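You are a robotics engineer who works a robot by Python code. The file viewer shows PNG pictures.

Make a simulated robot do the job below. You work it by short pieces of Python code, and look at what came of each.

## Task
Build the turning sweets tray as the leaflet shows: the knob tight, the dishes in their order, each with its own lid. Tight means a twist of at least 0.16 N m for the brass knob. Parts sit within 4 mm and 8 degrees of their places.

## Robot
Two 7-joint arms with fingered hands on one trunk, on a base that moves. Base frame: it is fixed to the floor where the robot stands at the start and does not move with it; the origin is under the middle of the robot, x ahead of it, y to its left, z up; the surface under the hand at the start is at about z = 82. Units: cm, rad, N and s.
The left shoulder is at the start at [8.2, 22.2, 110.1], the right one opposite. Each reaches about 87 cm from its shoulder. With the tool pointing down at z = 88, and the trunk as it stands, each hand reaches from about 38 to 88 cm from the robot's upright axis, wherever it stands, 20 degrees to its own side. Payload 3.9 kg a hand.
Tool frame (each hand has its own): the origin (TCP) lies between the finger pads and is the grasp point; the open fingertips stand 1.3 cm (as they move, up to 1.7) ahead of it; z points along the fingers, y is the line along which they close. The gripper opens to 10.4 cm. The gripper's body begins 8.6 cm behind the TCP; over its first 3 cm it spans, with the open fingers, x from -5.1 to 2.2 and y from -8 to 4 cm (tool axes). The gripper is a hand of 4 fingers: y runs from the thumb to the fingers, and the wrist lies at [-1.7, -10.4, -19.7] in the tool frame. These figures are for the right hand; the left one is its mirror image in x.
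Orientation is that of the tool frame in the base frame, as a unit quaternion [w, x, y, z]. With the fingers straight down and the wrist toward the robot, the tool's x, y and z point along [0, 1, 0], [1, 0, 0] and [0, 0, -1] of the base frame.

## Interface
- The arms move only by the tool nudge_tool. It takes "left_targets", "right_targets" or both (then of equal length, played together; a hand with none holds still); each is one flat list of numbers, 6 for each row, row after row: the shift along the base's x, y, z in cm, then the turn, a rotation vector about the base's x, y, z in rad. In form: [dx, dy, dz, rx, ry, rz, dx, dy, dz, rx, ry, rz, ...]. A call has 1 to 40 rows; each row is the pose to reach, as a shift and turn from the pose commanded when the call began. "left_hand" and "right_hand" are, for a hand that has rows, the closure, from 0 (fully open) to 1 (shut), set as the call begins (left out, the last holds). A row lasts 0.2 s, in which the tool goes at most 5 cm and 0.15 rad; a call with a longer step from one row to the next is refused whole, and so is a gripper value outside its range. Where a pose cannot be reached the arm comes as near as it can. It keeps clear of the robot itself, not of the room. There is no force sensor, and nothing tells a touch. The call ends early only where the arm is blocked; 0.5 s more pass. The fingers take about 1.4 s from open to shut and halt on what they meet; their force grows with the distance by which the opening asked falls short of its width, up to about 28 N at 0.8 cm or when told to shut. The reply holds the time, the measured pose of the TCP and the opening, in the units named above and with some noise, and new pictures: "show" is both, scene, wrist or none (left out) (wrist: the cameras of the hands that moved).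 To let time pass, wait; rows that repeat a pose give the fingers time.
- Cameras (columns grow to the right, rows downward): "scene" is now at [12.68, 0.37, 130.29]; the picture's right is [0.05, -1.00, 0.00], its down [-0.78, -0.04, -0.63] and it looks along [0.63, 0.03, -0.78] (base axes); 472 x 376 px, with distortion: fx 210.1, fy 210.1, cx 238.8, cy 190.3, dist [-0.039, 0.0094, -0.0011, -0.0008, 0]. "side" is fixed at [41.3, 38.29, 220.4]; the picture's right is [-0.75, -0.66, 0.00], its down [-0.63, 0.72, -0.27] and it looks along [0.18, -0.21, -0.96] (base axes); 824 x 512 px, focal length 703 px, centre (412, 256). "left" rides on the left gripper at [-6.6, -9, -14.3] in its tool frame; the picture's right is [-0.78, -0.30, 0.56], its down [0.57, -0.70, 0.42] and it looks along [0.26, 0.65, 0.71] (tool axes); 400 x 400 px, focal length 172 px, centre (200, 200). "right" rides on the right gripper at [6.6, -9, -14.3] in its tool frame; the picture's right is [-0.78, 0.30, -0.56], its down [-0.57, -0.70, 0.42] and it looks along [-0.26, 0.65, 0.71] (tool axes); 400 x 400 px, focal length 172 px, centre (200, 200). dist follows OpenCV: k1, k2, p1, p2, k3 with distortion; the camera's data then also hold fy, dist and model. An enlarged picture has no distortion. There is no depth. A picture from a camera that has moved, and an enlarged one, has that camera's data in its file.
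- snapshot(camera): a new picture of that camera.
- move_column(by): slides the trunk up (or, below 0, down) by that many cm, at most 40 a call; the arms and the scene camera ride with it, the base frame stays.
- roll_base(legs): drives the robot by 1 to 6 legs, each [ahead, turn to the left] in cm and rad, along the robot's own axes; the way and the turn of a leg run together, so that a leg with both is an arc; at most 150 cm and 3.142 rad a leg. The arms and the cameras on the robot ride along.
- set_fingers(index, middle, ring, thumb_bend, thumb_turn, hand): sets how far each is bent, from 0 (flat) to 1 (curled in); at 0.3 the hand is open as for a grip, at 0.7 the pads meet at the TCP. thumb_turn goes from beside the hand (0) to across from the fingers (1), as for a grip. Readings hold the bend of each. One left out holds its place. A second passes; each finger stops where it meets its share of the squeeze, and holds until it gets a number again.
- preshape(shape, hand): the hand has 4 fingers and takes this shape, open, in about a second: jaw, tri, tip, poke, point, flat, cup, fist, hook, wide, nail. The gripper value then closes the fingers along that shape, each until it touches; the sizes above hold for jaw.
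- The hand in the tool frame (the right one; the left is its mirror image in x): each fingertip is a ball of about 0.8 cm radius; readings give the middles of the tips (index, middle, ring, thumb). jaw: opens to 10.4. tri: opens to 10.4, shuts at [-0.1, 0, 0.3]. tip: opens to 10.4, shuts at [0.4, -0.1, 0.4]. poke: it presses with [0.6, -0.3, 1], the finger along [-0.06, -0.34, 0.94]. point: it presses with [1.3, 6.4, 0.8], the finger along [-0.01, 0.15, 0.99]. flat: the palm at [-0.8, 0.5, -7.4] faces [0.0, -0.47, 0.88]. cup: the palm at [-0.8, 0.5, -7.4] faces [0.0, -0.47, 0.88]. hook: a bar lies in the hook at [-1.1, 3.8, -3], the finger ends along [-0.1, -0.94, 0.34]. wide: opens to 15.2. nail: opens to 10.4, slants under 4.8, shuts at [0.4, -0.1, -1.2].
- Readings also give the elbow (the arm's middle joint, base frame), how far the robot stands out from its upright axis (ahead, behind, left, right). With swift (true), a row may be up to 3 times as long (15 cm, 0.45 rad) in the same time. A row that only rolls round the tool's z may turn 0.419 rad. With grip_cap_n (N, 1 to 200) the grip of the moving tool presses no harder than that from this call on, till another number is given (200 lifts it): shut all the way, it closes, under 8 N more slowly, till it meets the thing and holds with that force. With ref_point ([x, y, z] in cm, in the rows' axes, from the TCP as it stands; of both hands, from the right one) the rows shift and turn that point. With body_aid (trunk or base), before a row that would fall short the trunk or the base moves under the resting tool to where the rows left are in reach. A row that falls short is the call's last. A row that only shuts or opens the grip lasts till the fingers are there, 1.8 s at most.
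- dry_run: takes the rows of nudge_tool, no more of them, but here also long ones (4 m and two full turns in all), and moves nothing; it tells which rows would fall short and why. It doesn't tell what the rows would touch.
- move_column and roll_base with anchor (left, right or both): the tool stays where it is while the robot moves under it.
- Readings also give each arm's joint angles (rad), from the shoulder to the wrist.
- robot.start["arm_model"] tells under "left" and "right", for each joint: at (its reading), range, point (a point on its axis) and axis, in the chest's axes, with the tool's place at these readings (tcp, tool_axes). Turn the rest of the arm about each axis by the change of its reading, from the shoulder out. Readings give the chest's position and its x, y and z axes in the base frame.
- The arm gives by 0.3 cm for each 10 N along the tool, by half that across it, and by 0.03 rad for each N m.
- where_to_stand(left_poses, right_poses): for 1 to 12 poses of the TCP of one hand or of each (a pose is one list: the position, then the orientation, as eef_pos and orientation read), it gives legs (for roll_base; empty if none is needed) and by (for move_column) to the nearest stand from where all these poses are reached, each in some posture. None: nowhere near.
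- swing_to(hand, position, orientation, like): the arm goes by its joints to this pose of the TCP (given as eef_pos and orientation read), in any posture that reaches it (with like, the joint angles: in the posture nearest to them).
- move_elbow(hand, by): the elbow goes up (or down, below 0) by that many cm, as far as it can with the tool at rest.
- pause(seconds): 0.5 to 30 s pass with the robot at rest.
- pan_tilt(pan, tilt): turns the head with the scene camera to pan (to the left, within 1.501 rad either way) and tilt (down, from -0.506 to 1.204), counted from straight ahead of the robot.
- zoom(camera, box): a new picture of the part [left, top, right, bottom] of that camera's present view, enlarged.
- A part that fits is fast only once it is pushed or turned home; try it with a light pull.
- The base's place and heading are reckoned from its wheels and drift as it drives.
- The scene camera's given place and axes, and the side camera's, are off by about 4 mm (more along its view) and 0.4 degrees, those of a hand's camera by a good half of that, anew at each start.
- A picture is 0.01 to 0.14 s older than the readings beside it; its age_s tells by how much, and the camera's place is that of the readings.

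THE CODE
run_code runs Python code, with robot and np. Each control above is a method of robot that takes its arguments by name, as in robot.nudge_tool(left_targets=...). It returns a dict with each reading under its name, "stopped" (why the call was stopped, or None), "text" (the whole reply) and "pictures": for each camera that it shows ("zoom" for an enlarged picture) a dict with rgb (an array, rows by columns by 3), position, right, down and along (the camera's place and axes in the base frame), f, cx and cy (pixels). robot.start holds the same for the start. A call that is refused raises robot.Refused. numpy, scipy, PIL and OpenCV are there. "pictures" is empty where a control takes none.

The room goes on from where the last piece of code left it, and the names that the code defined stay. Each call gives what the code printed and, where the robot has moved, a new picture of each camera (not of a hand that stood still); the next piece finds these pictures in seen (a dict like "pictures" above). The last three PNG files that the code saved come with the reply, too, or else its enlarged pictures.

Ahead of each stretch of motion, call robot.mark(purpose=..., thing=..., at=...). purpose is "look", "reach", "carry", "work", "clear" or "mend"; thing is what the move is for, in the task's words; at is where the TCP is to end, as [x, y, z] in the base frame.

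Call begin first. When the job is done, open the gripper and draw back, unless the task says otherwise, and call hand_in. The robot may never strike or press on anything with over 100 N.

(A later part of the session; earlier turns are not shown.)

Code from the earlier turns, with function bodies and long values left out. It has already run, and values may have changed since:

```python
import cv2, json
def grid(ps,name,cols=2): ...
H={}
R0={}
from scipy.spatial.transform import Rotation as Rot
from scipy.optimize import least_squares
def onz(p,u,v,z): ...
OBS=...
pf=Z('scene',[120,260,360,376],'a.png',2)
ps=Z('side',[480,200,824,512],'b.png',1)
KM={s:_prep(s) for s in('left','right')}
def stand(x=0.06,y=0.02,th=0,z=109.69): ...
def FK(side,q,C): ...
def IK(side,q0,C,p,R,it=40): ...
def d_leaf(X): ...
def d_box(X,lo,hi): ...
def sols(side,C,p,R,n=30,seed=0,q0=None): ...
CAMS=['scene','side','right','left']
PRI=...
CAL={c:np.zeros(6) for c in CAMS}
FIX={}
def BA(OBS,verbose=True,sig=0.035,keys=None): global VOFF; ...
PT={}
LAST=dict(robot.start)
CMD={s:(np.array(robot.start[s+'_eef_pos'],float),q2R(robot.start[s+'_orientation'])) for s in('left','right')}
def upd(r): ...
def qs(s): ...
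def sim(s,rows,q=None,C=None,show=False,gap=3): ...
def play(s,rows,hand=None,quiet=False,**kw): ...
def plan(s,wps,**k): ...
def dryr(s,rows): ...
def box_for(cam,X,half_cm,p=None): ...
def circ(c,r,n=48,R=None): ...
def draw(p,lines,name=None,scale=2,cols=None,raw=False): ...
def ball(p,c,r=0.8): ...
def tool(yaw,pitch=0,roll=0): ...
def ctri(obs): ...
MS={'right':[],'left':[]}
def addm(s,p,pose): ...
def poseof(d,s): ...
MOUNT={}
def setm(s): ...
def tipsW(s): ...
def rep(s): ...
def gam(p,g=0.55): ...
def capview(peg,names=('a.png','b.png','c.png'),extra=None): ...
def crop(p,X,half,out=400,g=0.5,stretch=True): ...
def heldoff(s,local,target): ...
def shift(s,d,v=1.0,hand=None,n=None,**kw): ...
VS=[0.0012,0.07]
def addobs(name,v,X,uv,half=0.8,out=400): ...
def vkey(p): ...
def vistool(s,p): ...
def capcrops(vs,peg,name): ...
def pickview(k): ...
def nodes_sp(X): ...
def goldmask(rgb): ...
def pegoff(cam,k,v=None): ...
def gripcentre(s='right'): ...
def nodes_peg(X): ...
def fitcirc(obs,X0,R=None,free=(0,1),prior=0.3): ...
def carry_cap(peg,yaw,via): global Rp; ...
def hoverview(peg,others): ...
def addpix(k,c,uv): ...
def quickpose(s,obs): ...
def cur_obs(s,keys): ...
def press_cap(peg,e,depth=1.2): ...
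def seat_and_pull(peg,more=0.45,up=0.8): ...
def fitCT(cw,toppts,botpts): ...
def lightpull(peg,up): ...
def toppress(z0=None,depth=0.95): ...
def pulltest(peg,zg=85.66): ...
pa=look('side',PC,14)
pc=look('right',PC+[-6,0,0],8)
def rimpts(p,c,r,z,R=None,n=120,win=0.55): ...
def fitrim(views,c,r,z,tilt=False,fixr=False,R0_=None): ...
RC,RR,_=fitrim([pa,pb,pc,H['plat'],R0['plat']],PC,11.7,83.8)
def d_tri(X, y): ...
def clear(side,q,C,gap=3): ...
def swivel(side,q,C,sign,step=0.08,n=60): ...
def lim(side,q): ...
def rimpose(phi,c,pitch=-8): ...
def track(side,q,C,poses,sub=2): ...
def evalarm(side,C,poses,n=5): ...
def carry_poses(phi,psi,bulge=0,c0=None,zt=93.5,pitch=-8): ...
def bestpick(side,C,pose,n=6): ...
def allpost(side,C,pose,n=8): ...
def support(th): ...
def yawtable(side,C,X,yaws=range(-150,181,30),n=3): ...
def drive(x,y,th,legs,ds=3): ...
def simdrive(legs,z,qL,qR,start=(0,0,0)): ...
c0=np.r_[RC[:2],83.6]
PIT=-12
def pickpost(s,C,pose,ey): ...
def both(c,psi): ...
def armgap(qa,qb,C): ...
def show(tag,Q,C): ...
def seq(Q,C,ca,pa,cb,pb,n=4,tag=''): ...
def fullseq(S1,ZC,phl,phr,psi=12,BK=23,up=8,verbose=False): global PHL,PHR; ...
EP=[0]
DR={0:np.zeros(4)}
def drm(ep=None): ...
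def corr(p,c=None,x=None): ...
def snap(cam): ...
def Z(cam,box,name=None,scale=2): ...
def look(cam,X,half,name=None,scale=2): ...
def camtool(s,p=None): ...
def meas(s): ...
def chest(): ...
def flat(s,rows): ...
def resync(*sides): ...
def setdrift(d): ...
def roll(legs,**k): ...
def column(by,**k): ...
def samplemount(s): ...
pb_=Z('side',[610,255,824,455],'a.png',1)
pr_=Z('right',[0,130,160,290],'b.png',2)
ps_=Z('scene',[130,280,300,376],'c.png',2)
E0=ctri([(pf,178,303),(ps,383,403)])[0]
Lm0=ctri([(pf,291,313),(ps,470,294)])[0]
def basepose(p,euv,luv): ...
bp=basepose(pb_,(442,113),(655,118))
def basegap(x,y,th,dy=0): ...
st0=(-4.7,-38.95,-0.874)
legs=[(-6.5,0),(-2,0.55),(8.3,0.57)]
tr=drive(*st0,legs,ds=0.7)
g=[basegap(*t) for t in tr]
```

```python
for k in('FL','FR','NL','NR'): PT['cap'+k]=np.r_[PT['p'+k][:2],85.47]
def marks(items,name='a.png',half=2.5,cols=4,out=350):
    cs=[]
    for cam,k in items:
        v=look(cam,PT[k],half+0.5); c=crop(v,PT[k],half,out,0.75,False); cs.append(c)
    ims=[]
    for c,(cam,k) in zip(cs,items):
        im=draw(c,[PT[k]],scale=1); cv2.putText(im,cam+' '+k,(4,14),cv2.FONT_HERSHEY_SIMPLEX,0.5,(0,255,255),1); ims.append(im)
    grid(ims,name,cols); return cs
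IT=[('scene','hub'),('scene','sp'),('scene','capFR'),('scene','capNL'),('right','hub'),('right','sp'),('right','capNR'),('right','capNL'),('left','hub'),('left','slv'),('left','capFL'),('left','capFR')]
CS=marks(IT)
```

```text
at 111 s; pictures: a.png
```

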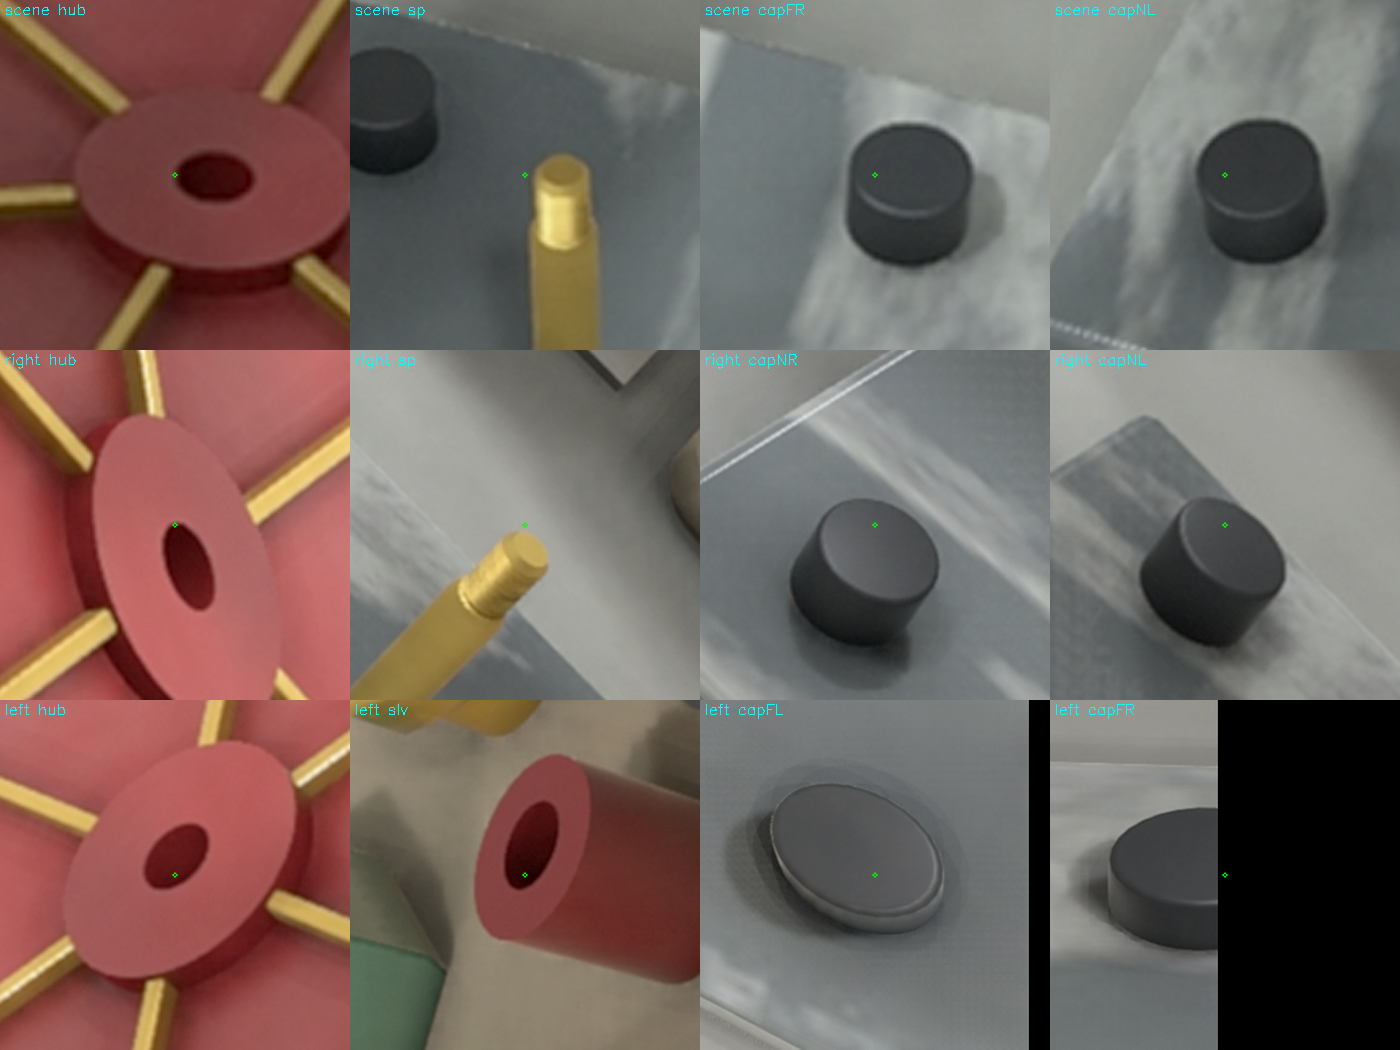

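```python
def BA(OBS,verbose=True,sig=0.03,keys=None):
    global VOFF
    names=[k for k in OBS if (len(OBS[k])>1 or k in FIX)]
    X0=[PT[k] if k in PT else (FIX[k][0] if k in FIX else ctri(OBS[k])[0]) for k in names]
    views={}; rp={}; I=[];V=[];UV=[]
    for i,k in enumerate(names):
        for p,u,v in OBS[k]:
            j=views.setdefault(vkey(p),len(views)); rp[j]=p; I.append(i);V.append(j);UV.append([(u-p['cx'])/p['f'],(v-p['cy'])/p['f']])
    nv=len(views); I=np.array(I);V=np.array(V);UV=np.array(UV); Ms=[];Ps=[]
    for j in range(nv):
        p=rp[j]; U,_,Vt=np.linalg.svd(np.array([p['right'],p['down'],p['along']]).T); Ms.append(U@Vt);Ps.append(p['position'])
    Ms=np.array(Ms);Ps=np.array(Ps); vc=[rp[j]['cam'] for j in range(nv)]; ci=np.array([CAMS.index(c) for c in vc])
    ve=[0 if vc[j]=='side' else rp[j].get('ep',0) for j in range(nv)]; eps=[0]+sorted(set(ve)-{0}); ei=np.array([eps.index(e) for e in ve]); ne=len(eps)-1
    vs=np.array([[1e-6]*3+[1e-4]*3 if c=='side' else [VS[0]]*3+[VS[1]]*3 for c in vc]); ps_=np.array([[PRI[c][0]]*3+PRI[c][1] for c in CAMS]); ds=np.array([2,2,0.03,0.02])
    n0=24+6*nv; n1=n0+4*ne
    def res(x,full=False):
        cal=x[:24].reshape(4,6); vw=x[24:n0].reshape(nv,6); dr=np.vstack([np.zeros(4),x[n0:n1].reshape(ne,4)*ds]); X=x[n1:].reshape(-1,3)
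        o=cal[ci]*ps_[ci]+vw*vs; Rz=Rot.from_rotvec(np.c_[np.zeros((nv,2)),dr[ei,3]]).as_matrix()
        M2=Rz@Ms@Rot.from_rotvec(o[:,:3]).as_matrix(); P2=np.einsum('nij,nj->ni',Rz,Ps+np.einsum('nij,nj->ni',Ms,o[:,3:]))+dr[ei,:3]
        d=np.einsum('nji,nj->ni',M2[V],X[I]-P2[V]); e=(d[:,:2]/d[:,2:]-UV)*d[:,2:]
        if full: return e,o,dr
        return np.concatenate([e.ravel()/sig,x[:n1]]+[(X[i]-FIX[k][0])/FIX[k][1] for i,k in enumerate(names) if k in FIX])
    x0=np.r_[(np.array([CAL[c] for c in CAMS])/ps_).ravel(),np.zeros(6*nv),np.ravel([DR[e]/ds for e in eps[1:]]),np.ravel(X0)]
    s=least_squares(res,x0,loss='soft_l1',f_scale=2.5); e,o,dr=res(s.x,True)
    for j,c in enumerate(CAMS): CAL[c]=s.x[6*j:6*j+6]*ps_[j]
    for j,ep in enumerate(eps):
        if j==0: continue
        if ep==EP[0]: setdrift(dr[j])
        else: DR[ep]=dr[j]
    X=s.x[n1:].reshape(-1,3)
    for i,k in enumerate(names):
        PT[k]=X[i]
        if verbose and (keys is None or k in keys): print(k,X[i],'res',np.linalg.norm(e[I==i],axis=1))
    for c in CAMS: print(c,np.degrees(CAL[c][:3]),CAL[c][3:])
    print('drift',DR[EP[0]][:3],np.degrees(DR[EP[0]][3])); VOFF={k:o[j] for k,j in views.items()}
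def addmarks(items,cs,uvs):
    for (cam,k),c,uv in zip(items,cs,uvs):
        if uv: addpix(k,c,uv)
for k in('FL','FR','NL','NR'): FIX['cap'+k]=(PT['cap'+k].copy(),0.08)
addmarks(IT,CS,[(215,177),(212,176),(211,171),(209,168),(189,216),(177,200),(179,200),(183,196),(176,156),(181,145),(155,149),None])
for s in MS: setm(s); print(s,len(MS[s]),MOUNT[s][0])
BA(OBS,keys=['hub','sp','slv','knob','capFL','capFR','capNL','capNR']); resync(); rep('left'); rep('right')
```

```text
right 6 [  6.57  -9.09 -14.47]
left 7 [ -6.65  -9.03 -14.47]
sp [ 48.44 -15.86  91.05] res [0.01 0.01 0.01 0.02 0.02 0.01 0.01 0.01 0.01]
knob [86.06  3.51 85.55] res [0.04 0.06 0.06 0.03]
slv [79.1   3.73 85.68] res [0.02 0.02 0.01 0.03 0.01 0.01 0.  ]
hub [ 78.97 -16.7   83.17] res [0.   0.02 0.02 0.01 0.   0.01 0.  ]
capFR [ 53.39 -21.26  85.48] res [0.]
capNL [ 43.51 -10.38  85.5 ] res [0. 0.]
capNR [ 43.03 -20.78  85.47] res [0.01]
capFL [ 53.9  -10.87  85.46] res [0.]
scene [-0.14  0.07 -0.01] [ 0.07 -0.27 -0.04]
side [ 0.02 -0.19  0.02] [ 0.05  0.19 -0.37]
right [ 0.16 -0.1   0.1 ] [-0.25 -0.11  0.21]
left [-0.15  0.16 -0.19] [ 0.21 -0.11  0.05]
drift [-0.22  0.31 -0.  ] 0.0732724461584094
left t 111.4 stop None pos [65.98 -7.95 94.6 ] err [ 0.07 -0.03  0.02] (read [-0.07  0.03 -0.02] ) rot [-0. -1.  1.] w 10.36 
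   q [ 0.87 -0.01  0.15  1.23  0.57 -1.42 -0.71] elb [23.81, -7.31, 101.69] chest [-2.38, -33.13, 118.4] clr (3.9, 'leaf', 'fore')
   tips [[-1.21, 5.84, 0.35], [1.04, 5.99, 0.44], [2.98, -0.71, -5.42], [0.07, -5.92, 0.1]] bend [0.3, 0.3, 0.95, 0.3, 0.98]
right t 111.4 stop None pos [ 52.7  -30.16  95.57] err [0.01 0.04 0.07] (read [-0.01 -0.04 -0.07] ) rot [-0.  0. -1.] w 0.48 
   q [ 0.82  1.04 -0.7   1.9   1.73 -1.19 -0.63] elb [34.41, -68.76, 111.02] chest [-2.38, -33.13, 118.4] clr (17.2, 'shelf', 'wrist')
   tips [[0.74, 1.0, 0.43], [-1.01, 0.82, 0.43], [-2.99, -0.69, -5.41], [-0.03, -1.04, 0.19]] bend [0.69, 0.69, 0.95, 0.68, 1.0]
at 111 s; pictures: none, as the robot has not moved
```

```python
vs_=[look('side',PT['hub'],14),look('scene',PT['hub'],13),look('right',PT['hub'],13),look('left',PT['hub'],13)]
RC,RR,_=fitrim(vs_+[pa,pc,H['plat'],R0['plat']],RC,11.78,83.6); c0=RC.copy()
def rimpose(phi,c,pitch=-12,dz=0.33):
    # c: centre of the gold edge; the inner fingertips' middles end level with it
    R=tool(phi+180,pitch); a=np.radians(phi); return np.array([c[0]+11.78*np.cos(a),c[1]+11.78*np.sin(a),c[2]+dz]),R
print(tool(0,-12).apply([[0.7,0.95,0.4],[0,-1.0,0.3],[0.9,2.0,0.4],[0,-2.1,0.3]]))
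C=chest()
for zc in(118.4,114):
  C=(np.r_[chest()[0][:2],zc],chest()[1])
  for s,phis in(('left',(140,146,152)),('right',(-112,-116))):
    for phi in phis:
        P=rimpose(phi,c0); q,_=IK(s,qs(s),C,*CMD[s]); rows=plan(s,[(P[0]+[0,0,5],P[1]),P]); r=sim(s,rows,q,C); print(zc,s,phi,r,round(lim(s,r[0]),2))
```

```text
rim [ 78.96 -16.69  83.59  11.79] tilt deg [-0.  0. -0.] n [87, 85, 37, 77, 100, 23, 115, 116] rms 0.032
[[ 1.01  0.7  -0.19]
 [-0.92  0.   -0.5 ]
 [ 2.04  0.9   0.02]
 [-1.99  0.   -0.73]]
118.4 left 140 (array([ 1.04,  0.03,  0.14,  0.63,  0.7 , -1.05, -0.95]), (3.9, 'leaf', 'fore', 0), np.float64(0.01), array([ 26.24,  -6.58, 106.04])) 0.43
118.4 left 146 (array([ 0.9 , -0.04,  0.12,  0.86,  0.55, -1.05, -0.77]), (4.2, 'leaf', 'fore', 0), np.float64(0.01), array([ 24.03,  -8.07, 102.28])) 0.36
118.4 left 152 (array([ 0.81, -0.1 ,  0.09,  1.  ,  0.41, -1.03, -0.61]), (4.5, 'leaf', 'fore', 0), np.float64(0.01), array([ 22.38,  -9.6 , 100.16])) 0.3
118.4 right -112 (array([ 1.04,  0.5 , -0.74,  0.76,  1.63, -0.86, -0.88]), (9.7, 'table', 'cam', 11), np.float64(0.02), array([ 38.17, -52.98, 108.33])) 0.73
118.4 right -116 (array([ 0.97,  0.57, -0.79,  0.95,  1.53, -0.78, -0.67]), (9.7, 'table', 'cam', 11), np.float64(0.02), array([ 37.47, -55.4 , 107.19])) 0.92
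114 left 140 (array([ 1.01,  0.02,  0.14,  0.79,  0.65, -1.16, -0.86]), (4.0, 'leaf', 'fore', 0), np.float64(0.01), array([ 25.9 ,  -6.67, 100.99])) 0.42
114 left 146 (array([ 0.91, -0.04,  0.12,  0.98,  0.52, -1.15, -0.7 ]), (4.2, 'leaf', 'fore', 0), np.float64(0.02), array([24.15, -8.09, 98.05])) 0.36
114 left 152 (array([ 0.83, -0.1 ,  0.09,  1.09,  0.39, -1.13, -0.55]), (4.5, 'leaf', 'fore', 0), np.float64(0.02), array([22.71, -9.54, 96.15])) 0.31
114 right -112 (array([ 1.04,  0.59, -0.75,  0.92,  1.6 , -0.89, -0.75]), (9.7, 'table', 'cam', 11), np.float64(0.01), array([ 38.42, -55.11, 104.97])) 0.88
114 right -116 (array([ 0.99,  0.64, -0.79,  1.07,  1.5 , -0.82, -0.56]), (9.7, 'table', 'cam', 11), np.float64(0.02), array([ 37.81, -57.03, 104.17])) 1.03
at 111 s; pictures: 447_zoom.png, 449_zoom.png, 451_zoom.png
```

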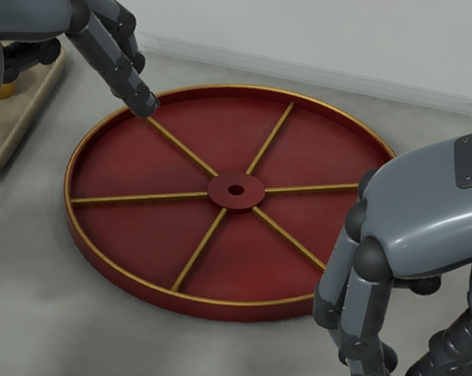

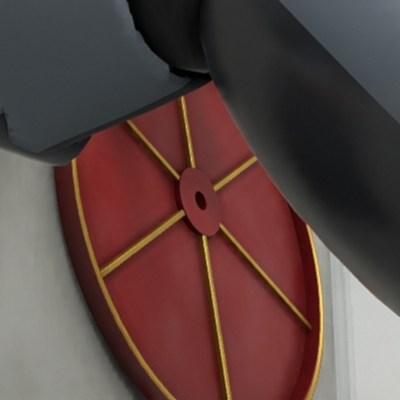

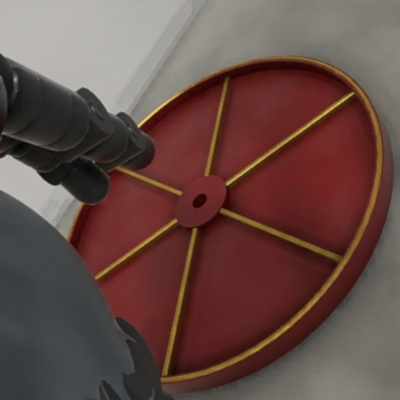

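```python
PHL,PHR,PIT=143,-113,-10
def both(c,psi,dz=0.27): return {'left':rimpose(PHL+psi,c,PIT,dz),'right':rimpose(PHR+psi,c,PIT,dz)}
def play2(rl,rr,lh=None,rh=None,quiet=False,**kw):
    a=dict(left_targets=flat('left',rl),right_targets=flat('right',rr))
    if lh is not None: a['left_hand']=float(lh)
    if rh is not None: a['right_hand']=float(rh)
    r=upd(robot.nudge_tool(**a,**kw)); CMD['left']=rl[-1]; CMD['right']=rr[-1]
    if r['stopped'] or 'short' in r['text']: print('!!',r['text'][-600:])
    if not quiet: rep('left'); rep('right')
    return r
def plan2(wl,wr,**k):
    n=max(len(plan('left',wl,**k)),len(plan('right',wr,**k))); return plan('left',wl,n=n,**k),plan('right',wr,n=n,**k)
P0=both(c0,0); up=np.array([0,0,2.5])
robot.mark(purpose='reach',thing='red platter',at=list(map(float,P0['right'][0])))
rl,rr=plan2([(P0['left'][0]+up*2,P0['left'][1]),(P0['left'][0]+up,P0['left'][1])],[(P0['right'][0]+up*2.5,P0['right'][1]),(P0['right'][0]+up,P0['right'][1])])
print(len(rl),sim('left',rl),sim('right',rr)); print(robot.dry_run(left_targets=flat('left',rl+[P0['left']]),right_targets=flat('right',rr+[P0['right']]))['text'])
play2(rl,rr,0.78,0.78,grip_cap_n=200); samplemount('left'); samplemount('right')
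def rimview(name='a.png'):
    ims=[];vs=[]
    for s in('left','right'):
        T=tipsW(s); X=CMD[s][0]-[0,0,1]; v=look(s,X,4); vs.append(v)
        ims.append(draw(gam(v,.75),[circ(RC,11.79,300),circ(RC-[0,0,1.4],12,300)]+[ball(v,t) for t in T[[0,1,3]]],scale=2))
        print(s,'tips r,z',[(round(float(np.hypot(*(t-RC)[:2])),2),round(float(t[2]),2)) for t in T[[0,1,3]]])
    grid(ims,name); return vs
vv=rimview()
```

```text
12 (array([ 0.98, -0.01,  0.12,  0.81,  0.58, -1.12, -0.79]), (3.9, 'leaf', 'fore', 0), np.float64(0.02), array([ 25.34,  -7.36, 104.33])) (array([ 1.04,  0.56, -0.78,  0.88,  1.57, -0.88, -0.73]), (10.2, 'wall', 'fing', 9), np.float64(0.01), array([ 38.35, -54.35, 108.99]))
every row is in reach
left fingertips at the last pose, as now bent (base frame): [[73.7, -14.5, 84.7], [75.2, -12.8, 84.7], [70.2, -6.7, 89.2], [65.0, -6.5, 82.9]]
right fingertips at the last pose, as now bent (base frame): [[74.2, -26.7, 83.7], [75.9, -27.6, 83.7], [76.7, -30.7, 89.1], [74.2, -28.9, 83.5]]
left t 114.3 stop None pos [69.53 -9.52 86.39] err [-0.02  0.07  0.04] (read [-0.12  0.03  0.08] ) rot [-4. -5. -2.] w 2.39 
   q [ 0.93  0.2  -0.32  0.91  0.94 -1.01 -0.62] elb [24.38, -2.66, 104.06] chest [-2.1, -32.97, 118.34] clr (2.5, 'leaf', 'fore')
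   tips [[-0.82, 2.01, 0.44], [1.15, 2.0, 0.46], [2.98, -0.71, -5.42], [0.09, -2.03, 0.25]] bend [0.62, 0.61, 0.95, 0.61, 1.0]
right t 114.3 stop None pos [ 74.43 -27.35  86.56] err [0.08 0.18 0.21] (read [-0.11 -0.07 -0.01] ) rot [ 1. -2.  3.] w 2.37 
   q [ 1.03  0.56 -0.76  0.9   1.55 -0.88 -0.72] elb [38.68, -55.08, 108.71] chest [-2.1, -32.97, 118.34] clr (10.1, 'wall', 'fing')
   tips [[0.78, 1.83, 0.39], [-1.03, 1.88, 0.45], [-2.99, -0.69, -5.41], [0.04, -2.02, 0.23]] bend [0.61, 0.62, 0.95, 0.6, 1.0]
left tips r,z [(9.82, 86.32), (9.86, 86.3), (13.79, 85.78)]
right tips r,z [(9.75, 86.5), (9.71, 86.45), (13.53, 85.98)]
at 114 s; pictures: scene, right, left, side, a.png
```

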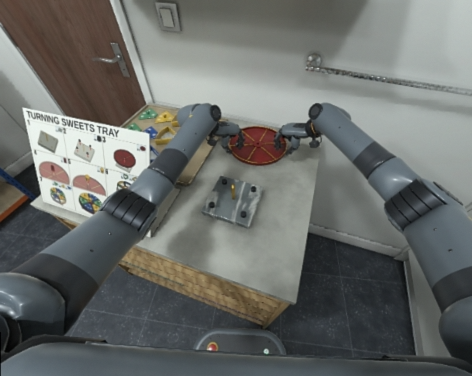

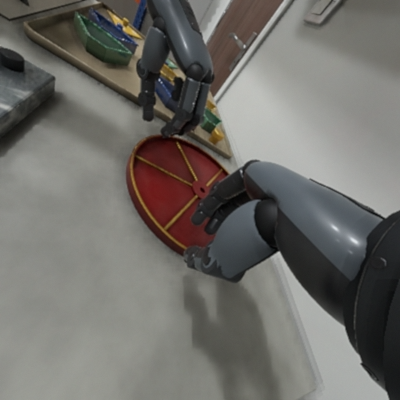

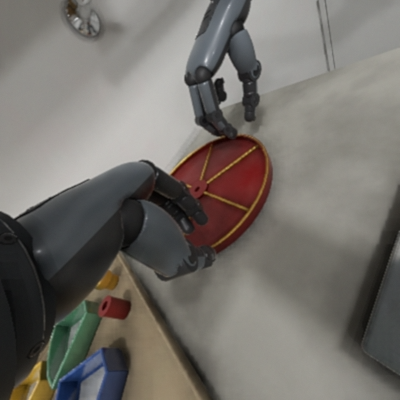

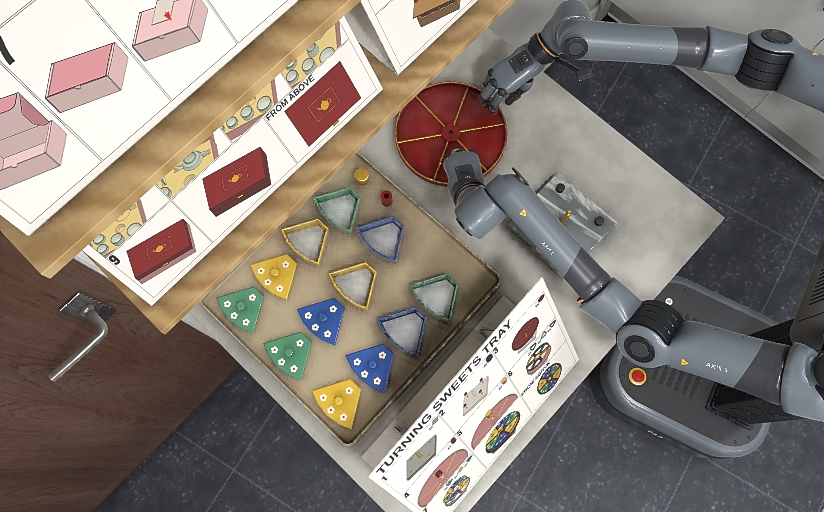

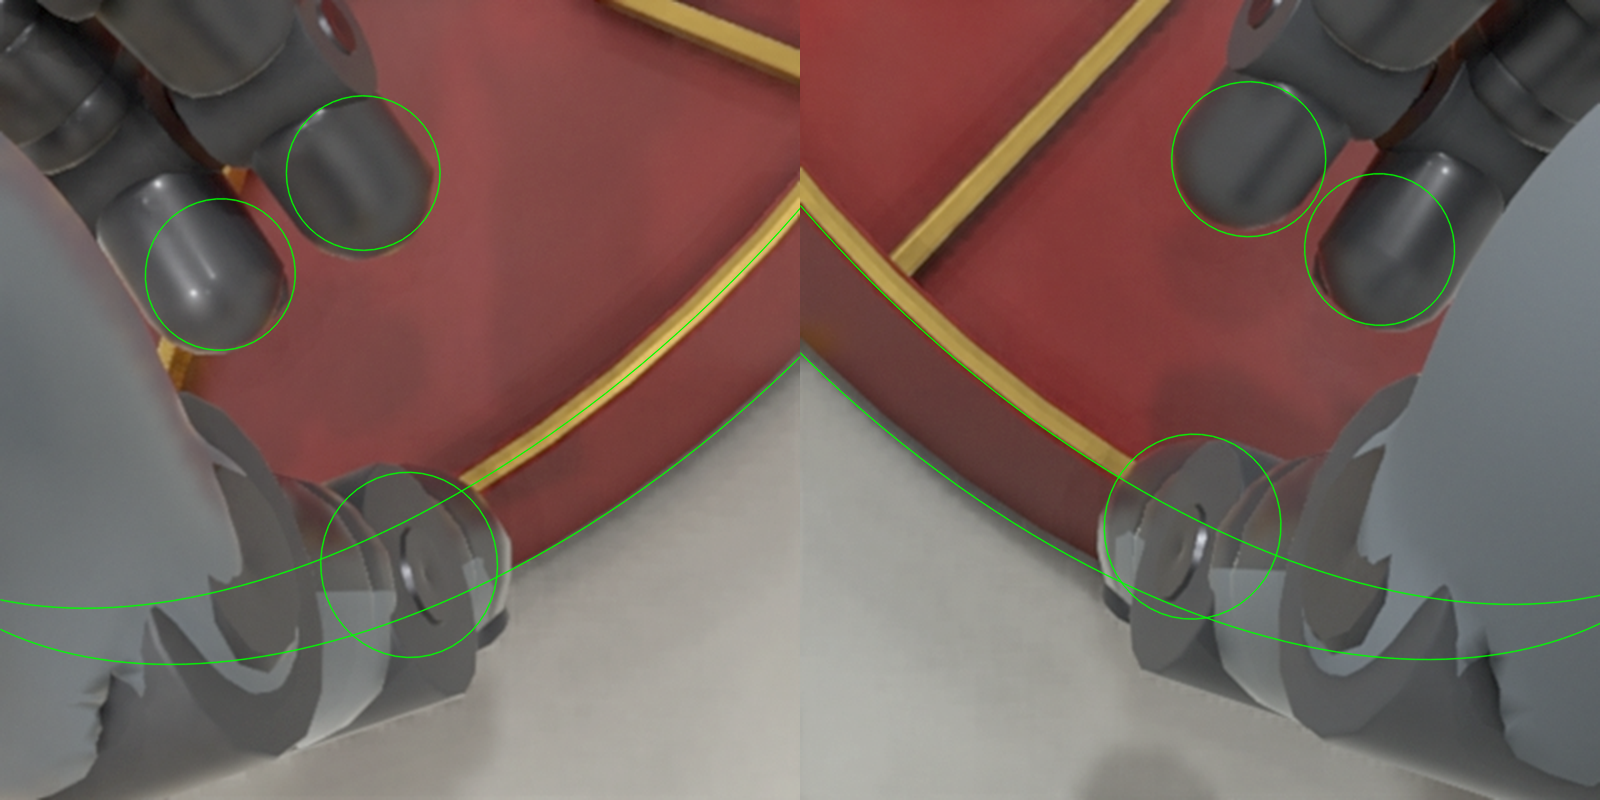

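```python
KM['left']['lo']=KM['left']['lo'].copy(); KM['left']['lo'][1]=0.17; KM['right']['lo']=KM['right']['lo'].copy(); KM['right']['lo'][1]=0.17
C=chest(); Q={}
for s in('left','right'): r=sim(s,plan(s,[P0[s]])); Q[s]=r[0]; print(s,r)
th=np.arctan2(C[1][1,0],C[1][0,0]); x,y,z=C[0]
for lift in(0,4,8,12,16): print('lift',lift,clear('left',Q['left'],stand(x,y,np.degrees(th),z+lift)),clear('right',Q['right'],stand(x,y,np.degrees(th),z+lift)))
rel=Rot.from_euler('z',-th).apply(c0-[x,y,0])
for lift,legs in((11,[(-28,0)]),(14,[(-28,0)]),(11,[(-12,-0.07),(-16,0.07)]),(11,[(-10,-0.06),(-18,0.0)]),(12,[(-10,-0.08),(-10,0),(-8,0.1)])):
    e,g,cl=simdrive(legs,z+lift,Q['left'],Q['right'],(x,y,th)); print(lift,legs,e,cl,'platter at',Rot.from_euler('z',e[2]).apply(rel)+[e[0],e[1],lift])
```

```text
left (array([ 0.94,  0.19, -0.34,  0.84,  0.96, -0.96, -0.66]), (2.7, 'leaf', 'fore', 0), np.float64(0.01), array([ 24.61,  -2.75, 103.91]))
right (array([ 1.02,  0.53, -0.76,  0.84,  1.56, -0.86, -0.78]), (10.0, 'table', 'cam', 2), np.float64(0.02), array([ 38.29, -53.57, 107.97]))
lift 0 (2.7, 'leaf', 'fore') (10.1, 'table', 'cam')
lift 4 (3.0, 'leaf', 'fore') (10.2, 'wall', 'fing')
lift 8 (3.5, 'leaf', 'fore') (10.2, 'wall', 'fing')
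lift 12 (5.5, 'leaf', 'fore') (10.1, 'shelf', 'wrist')
lift 16 (8.5, 'leaf', 'fore') (6.2, 'shelf', 'wrist')
11 [(-28, 0)] [-29.43 -39.52   0.25] {'left': (3.1, 'leaf', 'wrist', 5), 'right': (10.2, 'wall', 'fing', 0)} platter at [ 51.81 -23.54  94.59]
14 [(-28, 0)] [-29.43 -39.52   0.25] {'left': (4.9, 'leaf', 'wrist', 5), 'right': (8.1, 'shelf', 'wrist', 0)} platter at [ 51.81 -23.54  97.59]
11 [(-12, -0.07), (-16, 0.07)] [-29.65 -38.57   0.25] {'left': (4.9, 'leaf', 'fore', 0), 'right': (10.2, 'wall', 'fing', 0)} platter at [ 51.59 -22.59  94.59]
11 [(-10, -0.06), (-18, 0.0)] [-29.73 -38.18   0.19] {'left': (4.9, 'leaf', 'fore', 0), 'right': (10.2, 'wall', 'fing', 0)} platter at [ 52.32 -27.1   94.59]
12 [(-10, -0.08), (-10, 0), (-8, 0.1)] [-29.73 -38.12   0.27] {'left': (5.5, 'leaf', 'fore', 0), 'right': (10.1, 'shelf', 'wrist', 0)} platter at [ 51.17 -20.51  95.59]
at 114 s; pictures: none, as the robot has not moved
```

```python
wl=[(CMD['left'][0]-[0,0,2.55],CMD['left'][1])]; wr=[(CMD['right'][0]-[0,0,2.62],CMD['right'][1])]
play2(*plan2(wl,wr,v=1.0))
play2([CMD['left']],[CMD['right']],1.0,1.0,grip_cap_n=24)
vv=rimview()
```

```text
left t 115.6 stop None pos [69.5  -9.71 83.79] err [-0.05 -0.12 -0.02] (read [-0.08 -0.22  0.05] ) rot [-4. -6. -2.] w 2.39 
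   q [ 0.94  0.18 -0.32  0.83  0.95 -0.96 -0.67] elb [24.68, -3.31, 104.05] chest [-2.11, -32.97, 118.34] clr (2.8, 'leaf', 'fore')
   tips [[-0.82, 2.01, 0.44], [1.15, 2.0, 0.46], [2.98, -0.71, -5.42], [0.09, -2.03, 0.25]] bend [0.62, 0.61, 0.95, 0.61, 1.0]
right t 115.6 stop None pos [ 74.36 -27.41  83.75] err [0.01 0.12 0.01] (read [ 0.11 -0.05  0.03] ) rot [3. 0. 1.] w 2.37 
   q [ 1.03  0.51 -0.75  0.81  1.57 -0.86 -0.81] elb [38.34, -53.36, 108.26] chest [-2.11, -32.97, 118.34] clr (10.0, 'table', 'cam')
   tips [[0.78, 1.83, 0.39], [-1.03, 1.88, 0.45], [-2.99, -0.69, -5.41], [0.04, -2.02, 0.23]] bend [0.61, 0.62, 0.95, 0.6, 1.0]
left t 117.1 stop None pos [69.51 -9.73 83.83] err [-0.04 -0.13  0.03] (read [-0.07 -0.23  0.1 ] ) rot [-4. -7. -2.] w 0.14 
   q [ 0.94  0.18 -0.32  0.83  0.95 -0.96 -0.67] elb [24.68, -3.31, 104.05] chest [-2.13, -32.98, 118.34] clr (2.8, 'leaf', 'fore')
   tips [[-0.75, 0.7, 0.37], [1.09, 0.69, 0.4], [2.96, -0.61, -5.67], [-0.05, -0.88, 0.19]] bend [0.7, 0.7, 0.96, 0.69, 1.0]
right t 117.1 stop None pos [ 74.44 -27.48  83.9 ] err [0.08 0.06 0.16] (read [-0.07 -0.04  0.17] ) rot [ 1. -2.  1.] w 0.01 
   q [ 1.03  0.51 -0.75  0.81  1.57 -0.86 -0.81] elb [38.34, -53.36, 108.26] chest [-2.13, -32.98, 118.34] clr (10.0, 'wall', 'fing')
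   tips [[0.7, 0.52, 0.38], [-1.09, 0.71, 0.43], [-3.04, -0.8, -5.58], [0.01, -1.02, 0.26]] bend [0.7, 0.7, 0.97, 0.7, 1.0]
left tips r,z [(11.02, 83.6), (11.02, 83.57), (12.57, 83.49)]
right tips r,z [(11.14, 83.62), (10.98, 83.6), (12.65, 83.47)]
at 117 s; pictures: scene, right, left, side, a.png
```

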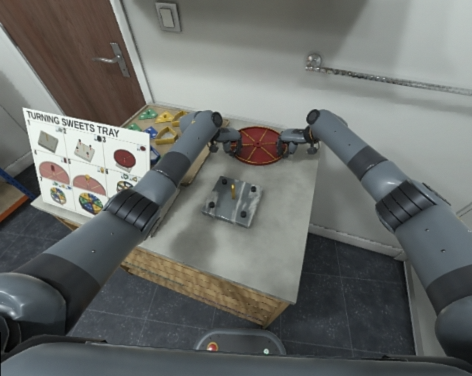

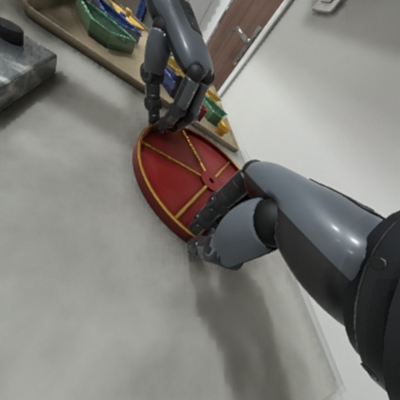

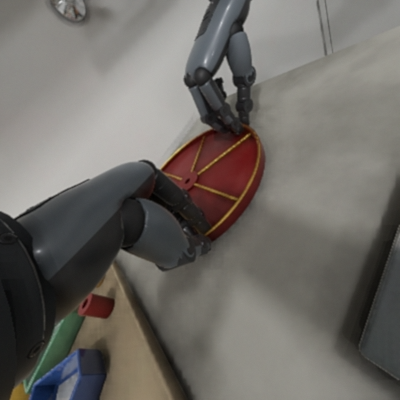

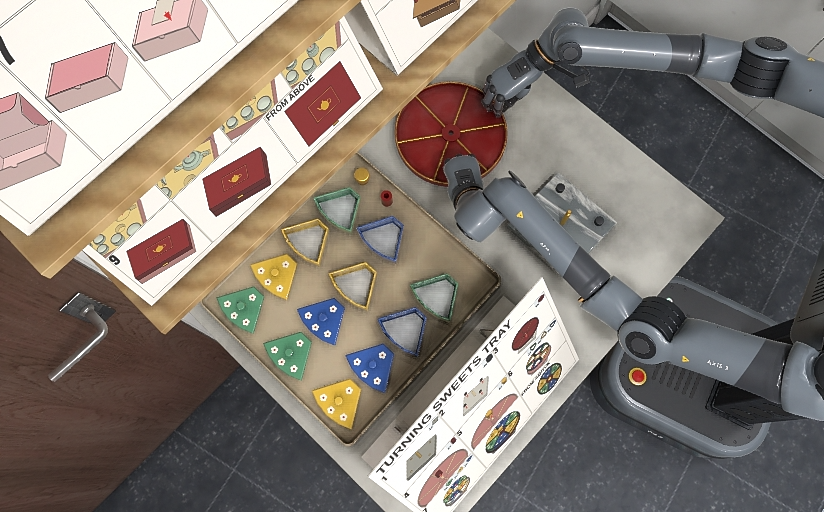

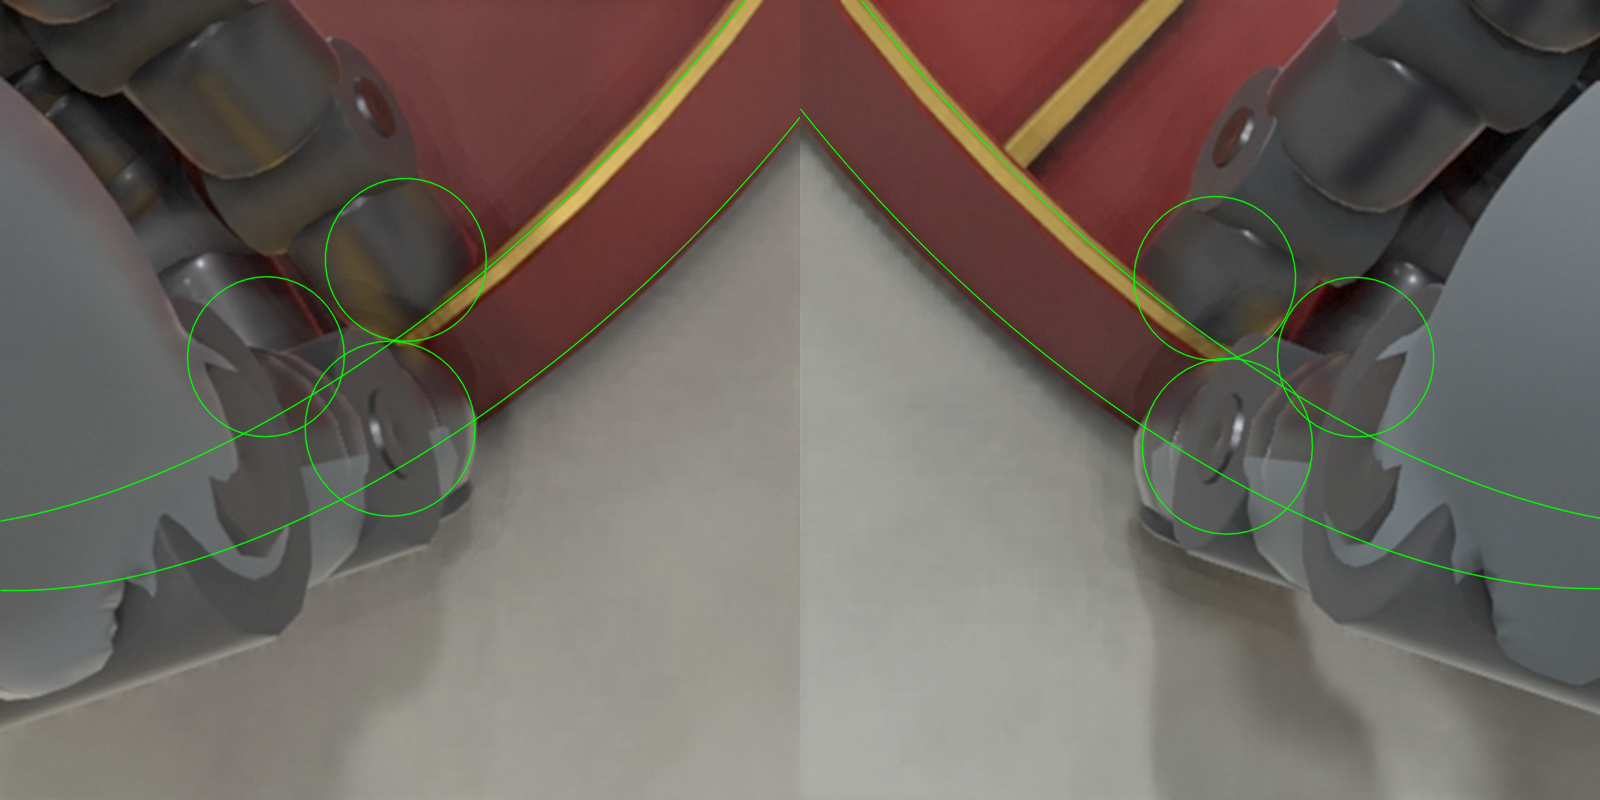

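```python
robot.mark(purpose='carry',thing='red platter',at=[44,-26.7,87.2])
def move2(d=(0,0,0),rv=(0,0,0),about=None,v=1.0,w=0.05,extra=0,quiet=False,**kw):
    """move both hands as one body"""
    d=np.array(d,float); rv=np.array(rv,float); about=RCN if about is None else about
    n=max(2,int(np.ceil(max(np.linalg.norm(d)/v,np.linalg.norm(rv)/w)*1.3))); out={}
    for s in CMD:
        p,R=CMD[s]; out[s]=[]
        for k in range(1,n+1):
            t=k/n; t=0.5*t+0.5*(3*t*t-2*t**3); Q=Rot.from_rotvec(rv*t); out[s].append((about+Q.apply(p-about)+d*t,Q*R))
        out[s]+=[out[s][-1]]*extra
    if kw.pop('test',False): return [sim(s,out[s]) for s in out]
    return play2(out['left'],out['right'],quiet=quiet,**kw)
RCN=RC.copy(); RRot=Rot.identity()
def platter(guess,Rg=None,name='a.png'):
    global RCN,RRot
    vs=[look('side',guess,14),look('scene',guess,13),look('right',guess,13),look('left',guess,13)]
    RCN,_,RRot=fitrim(vs,guess,11.79,guess[2],tilt=True,fixr=True,R0_=Rg or Rot.identity())
    L=[circ(RCN,11.79,200,RRot),circ(RCN+RRot.apply([0,0,-0.39]),2,48,RRot),circ(RCN+RRot.apply([0,0,-0.39]),0.56,48,RRot)]
    grid([draw(v,L,scale=1) for v in vs],name); return vs
move2([0,0,1.5],v=0.4)
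vs=platter(RC+[0,0,1.2])
```

```text
left t 118.4 stop None pos [69.45 -9.58 85.35] err [-0.1   0.01  0.05] (read [-0.06 -0.02  0.11] ) rot [-3. -4. -5.] w 0.02 
   q [ 0.93  0.2  -0.32  0.88  0.94 -1.   -0.64] elb [24.81, -2.94, 104.01] chest [-2.09, -32.98, 118.34] clr (2.6, 'leaf', 'fore')
   tips [[-0.65, 0.51, 0.26], [1.09, 0.41, 0.19], [2.92, -0.46, -6.37], [0.13, -0.13, 0.0]] bend [0.71, 0.71, 1.0, 0.71, 1.0]
right t 118.4 stop None pos [ 74.26 -27.44  85.2 ] err [-0.09  0.09 -0.04] (read [-0.02  0.   -0.1 ] ) rot [0. 3. 3.] w 0.01 
   q [ 1.02  0.54 -0.75  0.86  1.55 -0.88 -0.76] elb [38.22, -54.35, 108.37] chest [-2.09, -32.98, 118.34] clr (10.1, 'wall', 'fing')
   tips [[0.71, 0.53, 0.54], [-1.1, 0.6, 0.32], [-3.06, -0.49, -6.36], [-0.08, -0.87, 0.35]] bend [0.69, 0.7, 1.0, 0.69, 1.0]
rim [ 78.84 -16.75  84.23  11.79] tilt deg [-1.8   2.89 -0.  ] n [81, 72, 41, 50] rms 0.039
at 118 s; pictures: scene, right, left, side, a.png
```

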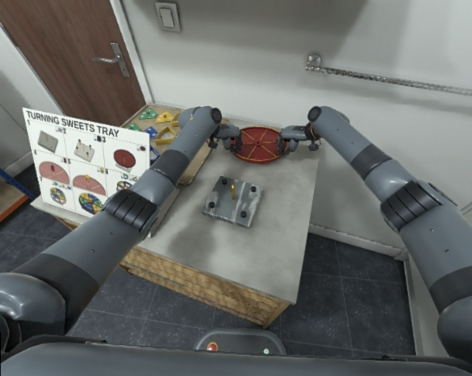

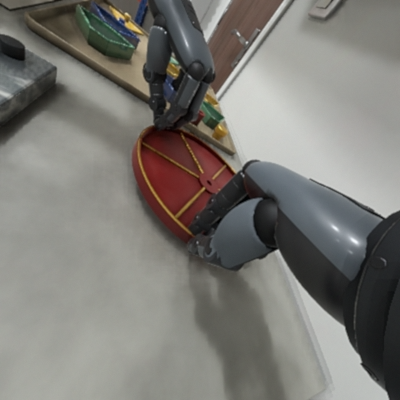

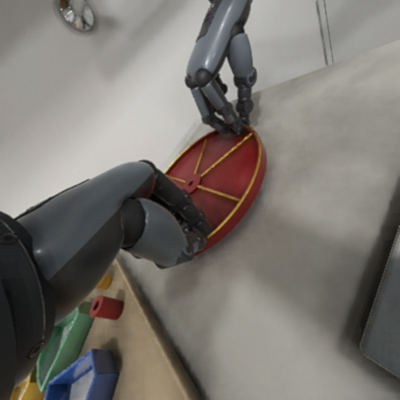

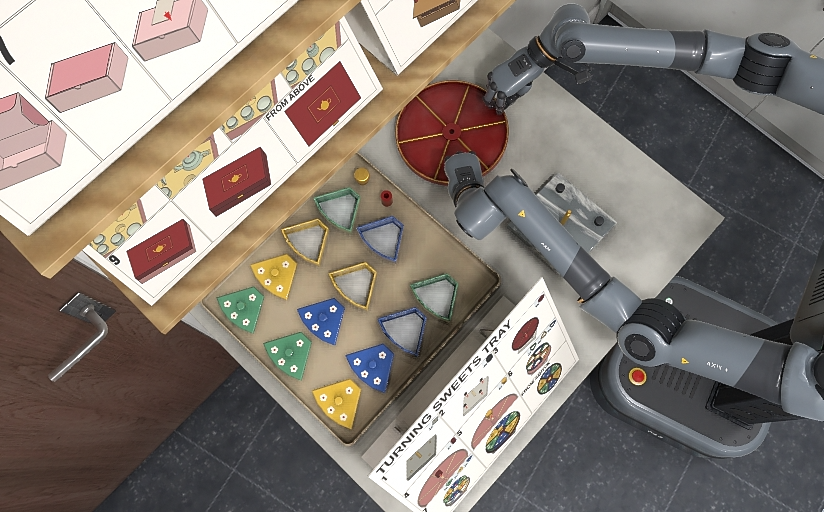

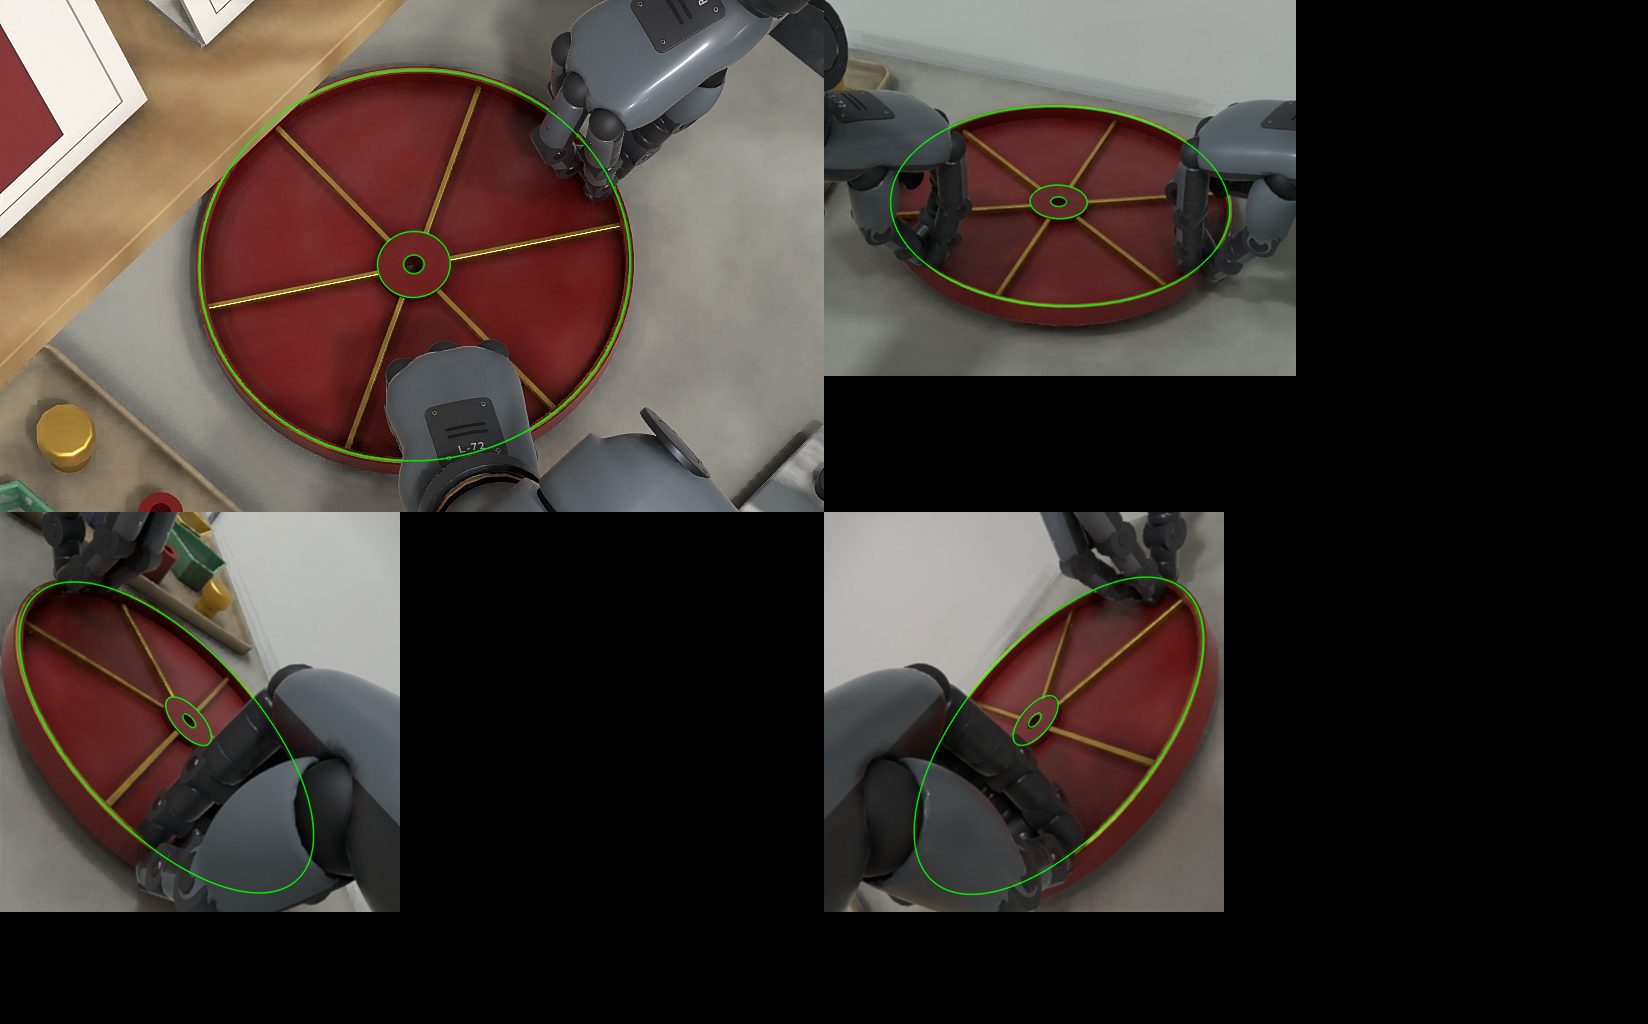

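```python
ims=[]
for s,o in(('left','right'),('right','left')):
    X=camtool(s)[0]-[0,0,0.6]
    for cam in('scene',o,s): ims.append(crop(look(cam,X,3),X,2.6,500,0.55))
    T=tipsW(s); print(s,[np.round([np.hypot(*RRot.inv().apply(t-RCN)[:2]),RRot.inv().apply(t-RCN)[2]],2) for t in T[[0,1,3]]])
grid(ims,'a.png',3)
```

```text
left [array([11.3 ,  0.69]), array([11.44,  0.83]), array([11.96,  0.86])]
right [array([11.06, -0.03]), array([11.06,  0.26]), array([12.44, -0.12])]
at 118 s; pictures: a.png
```

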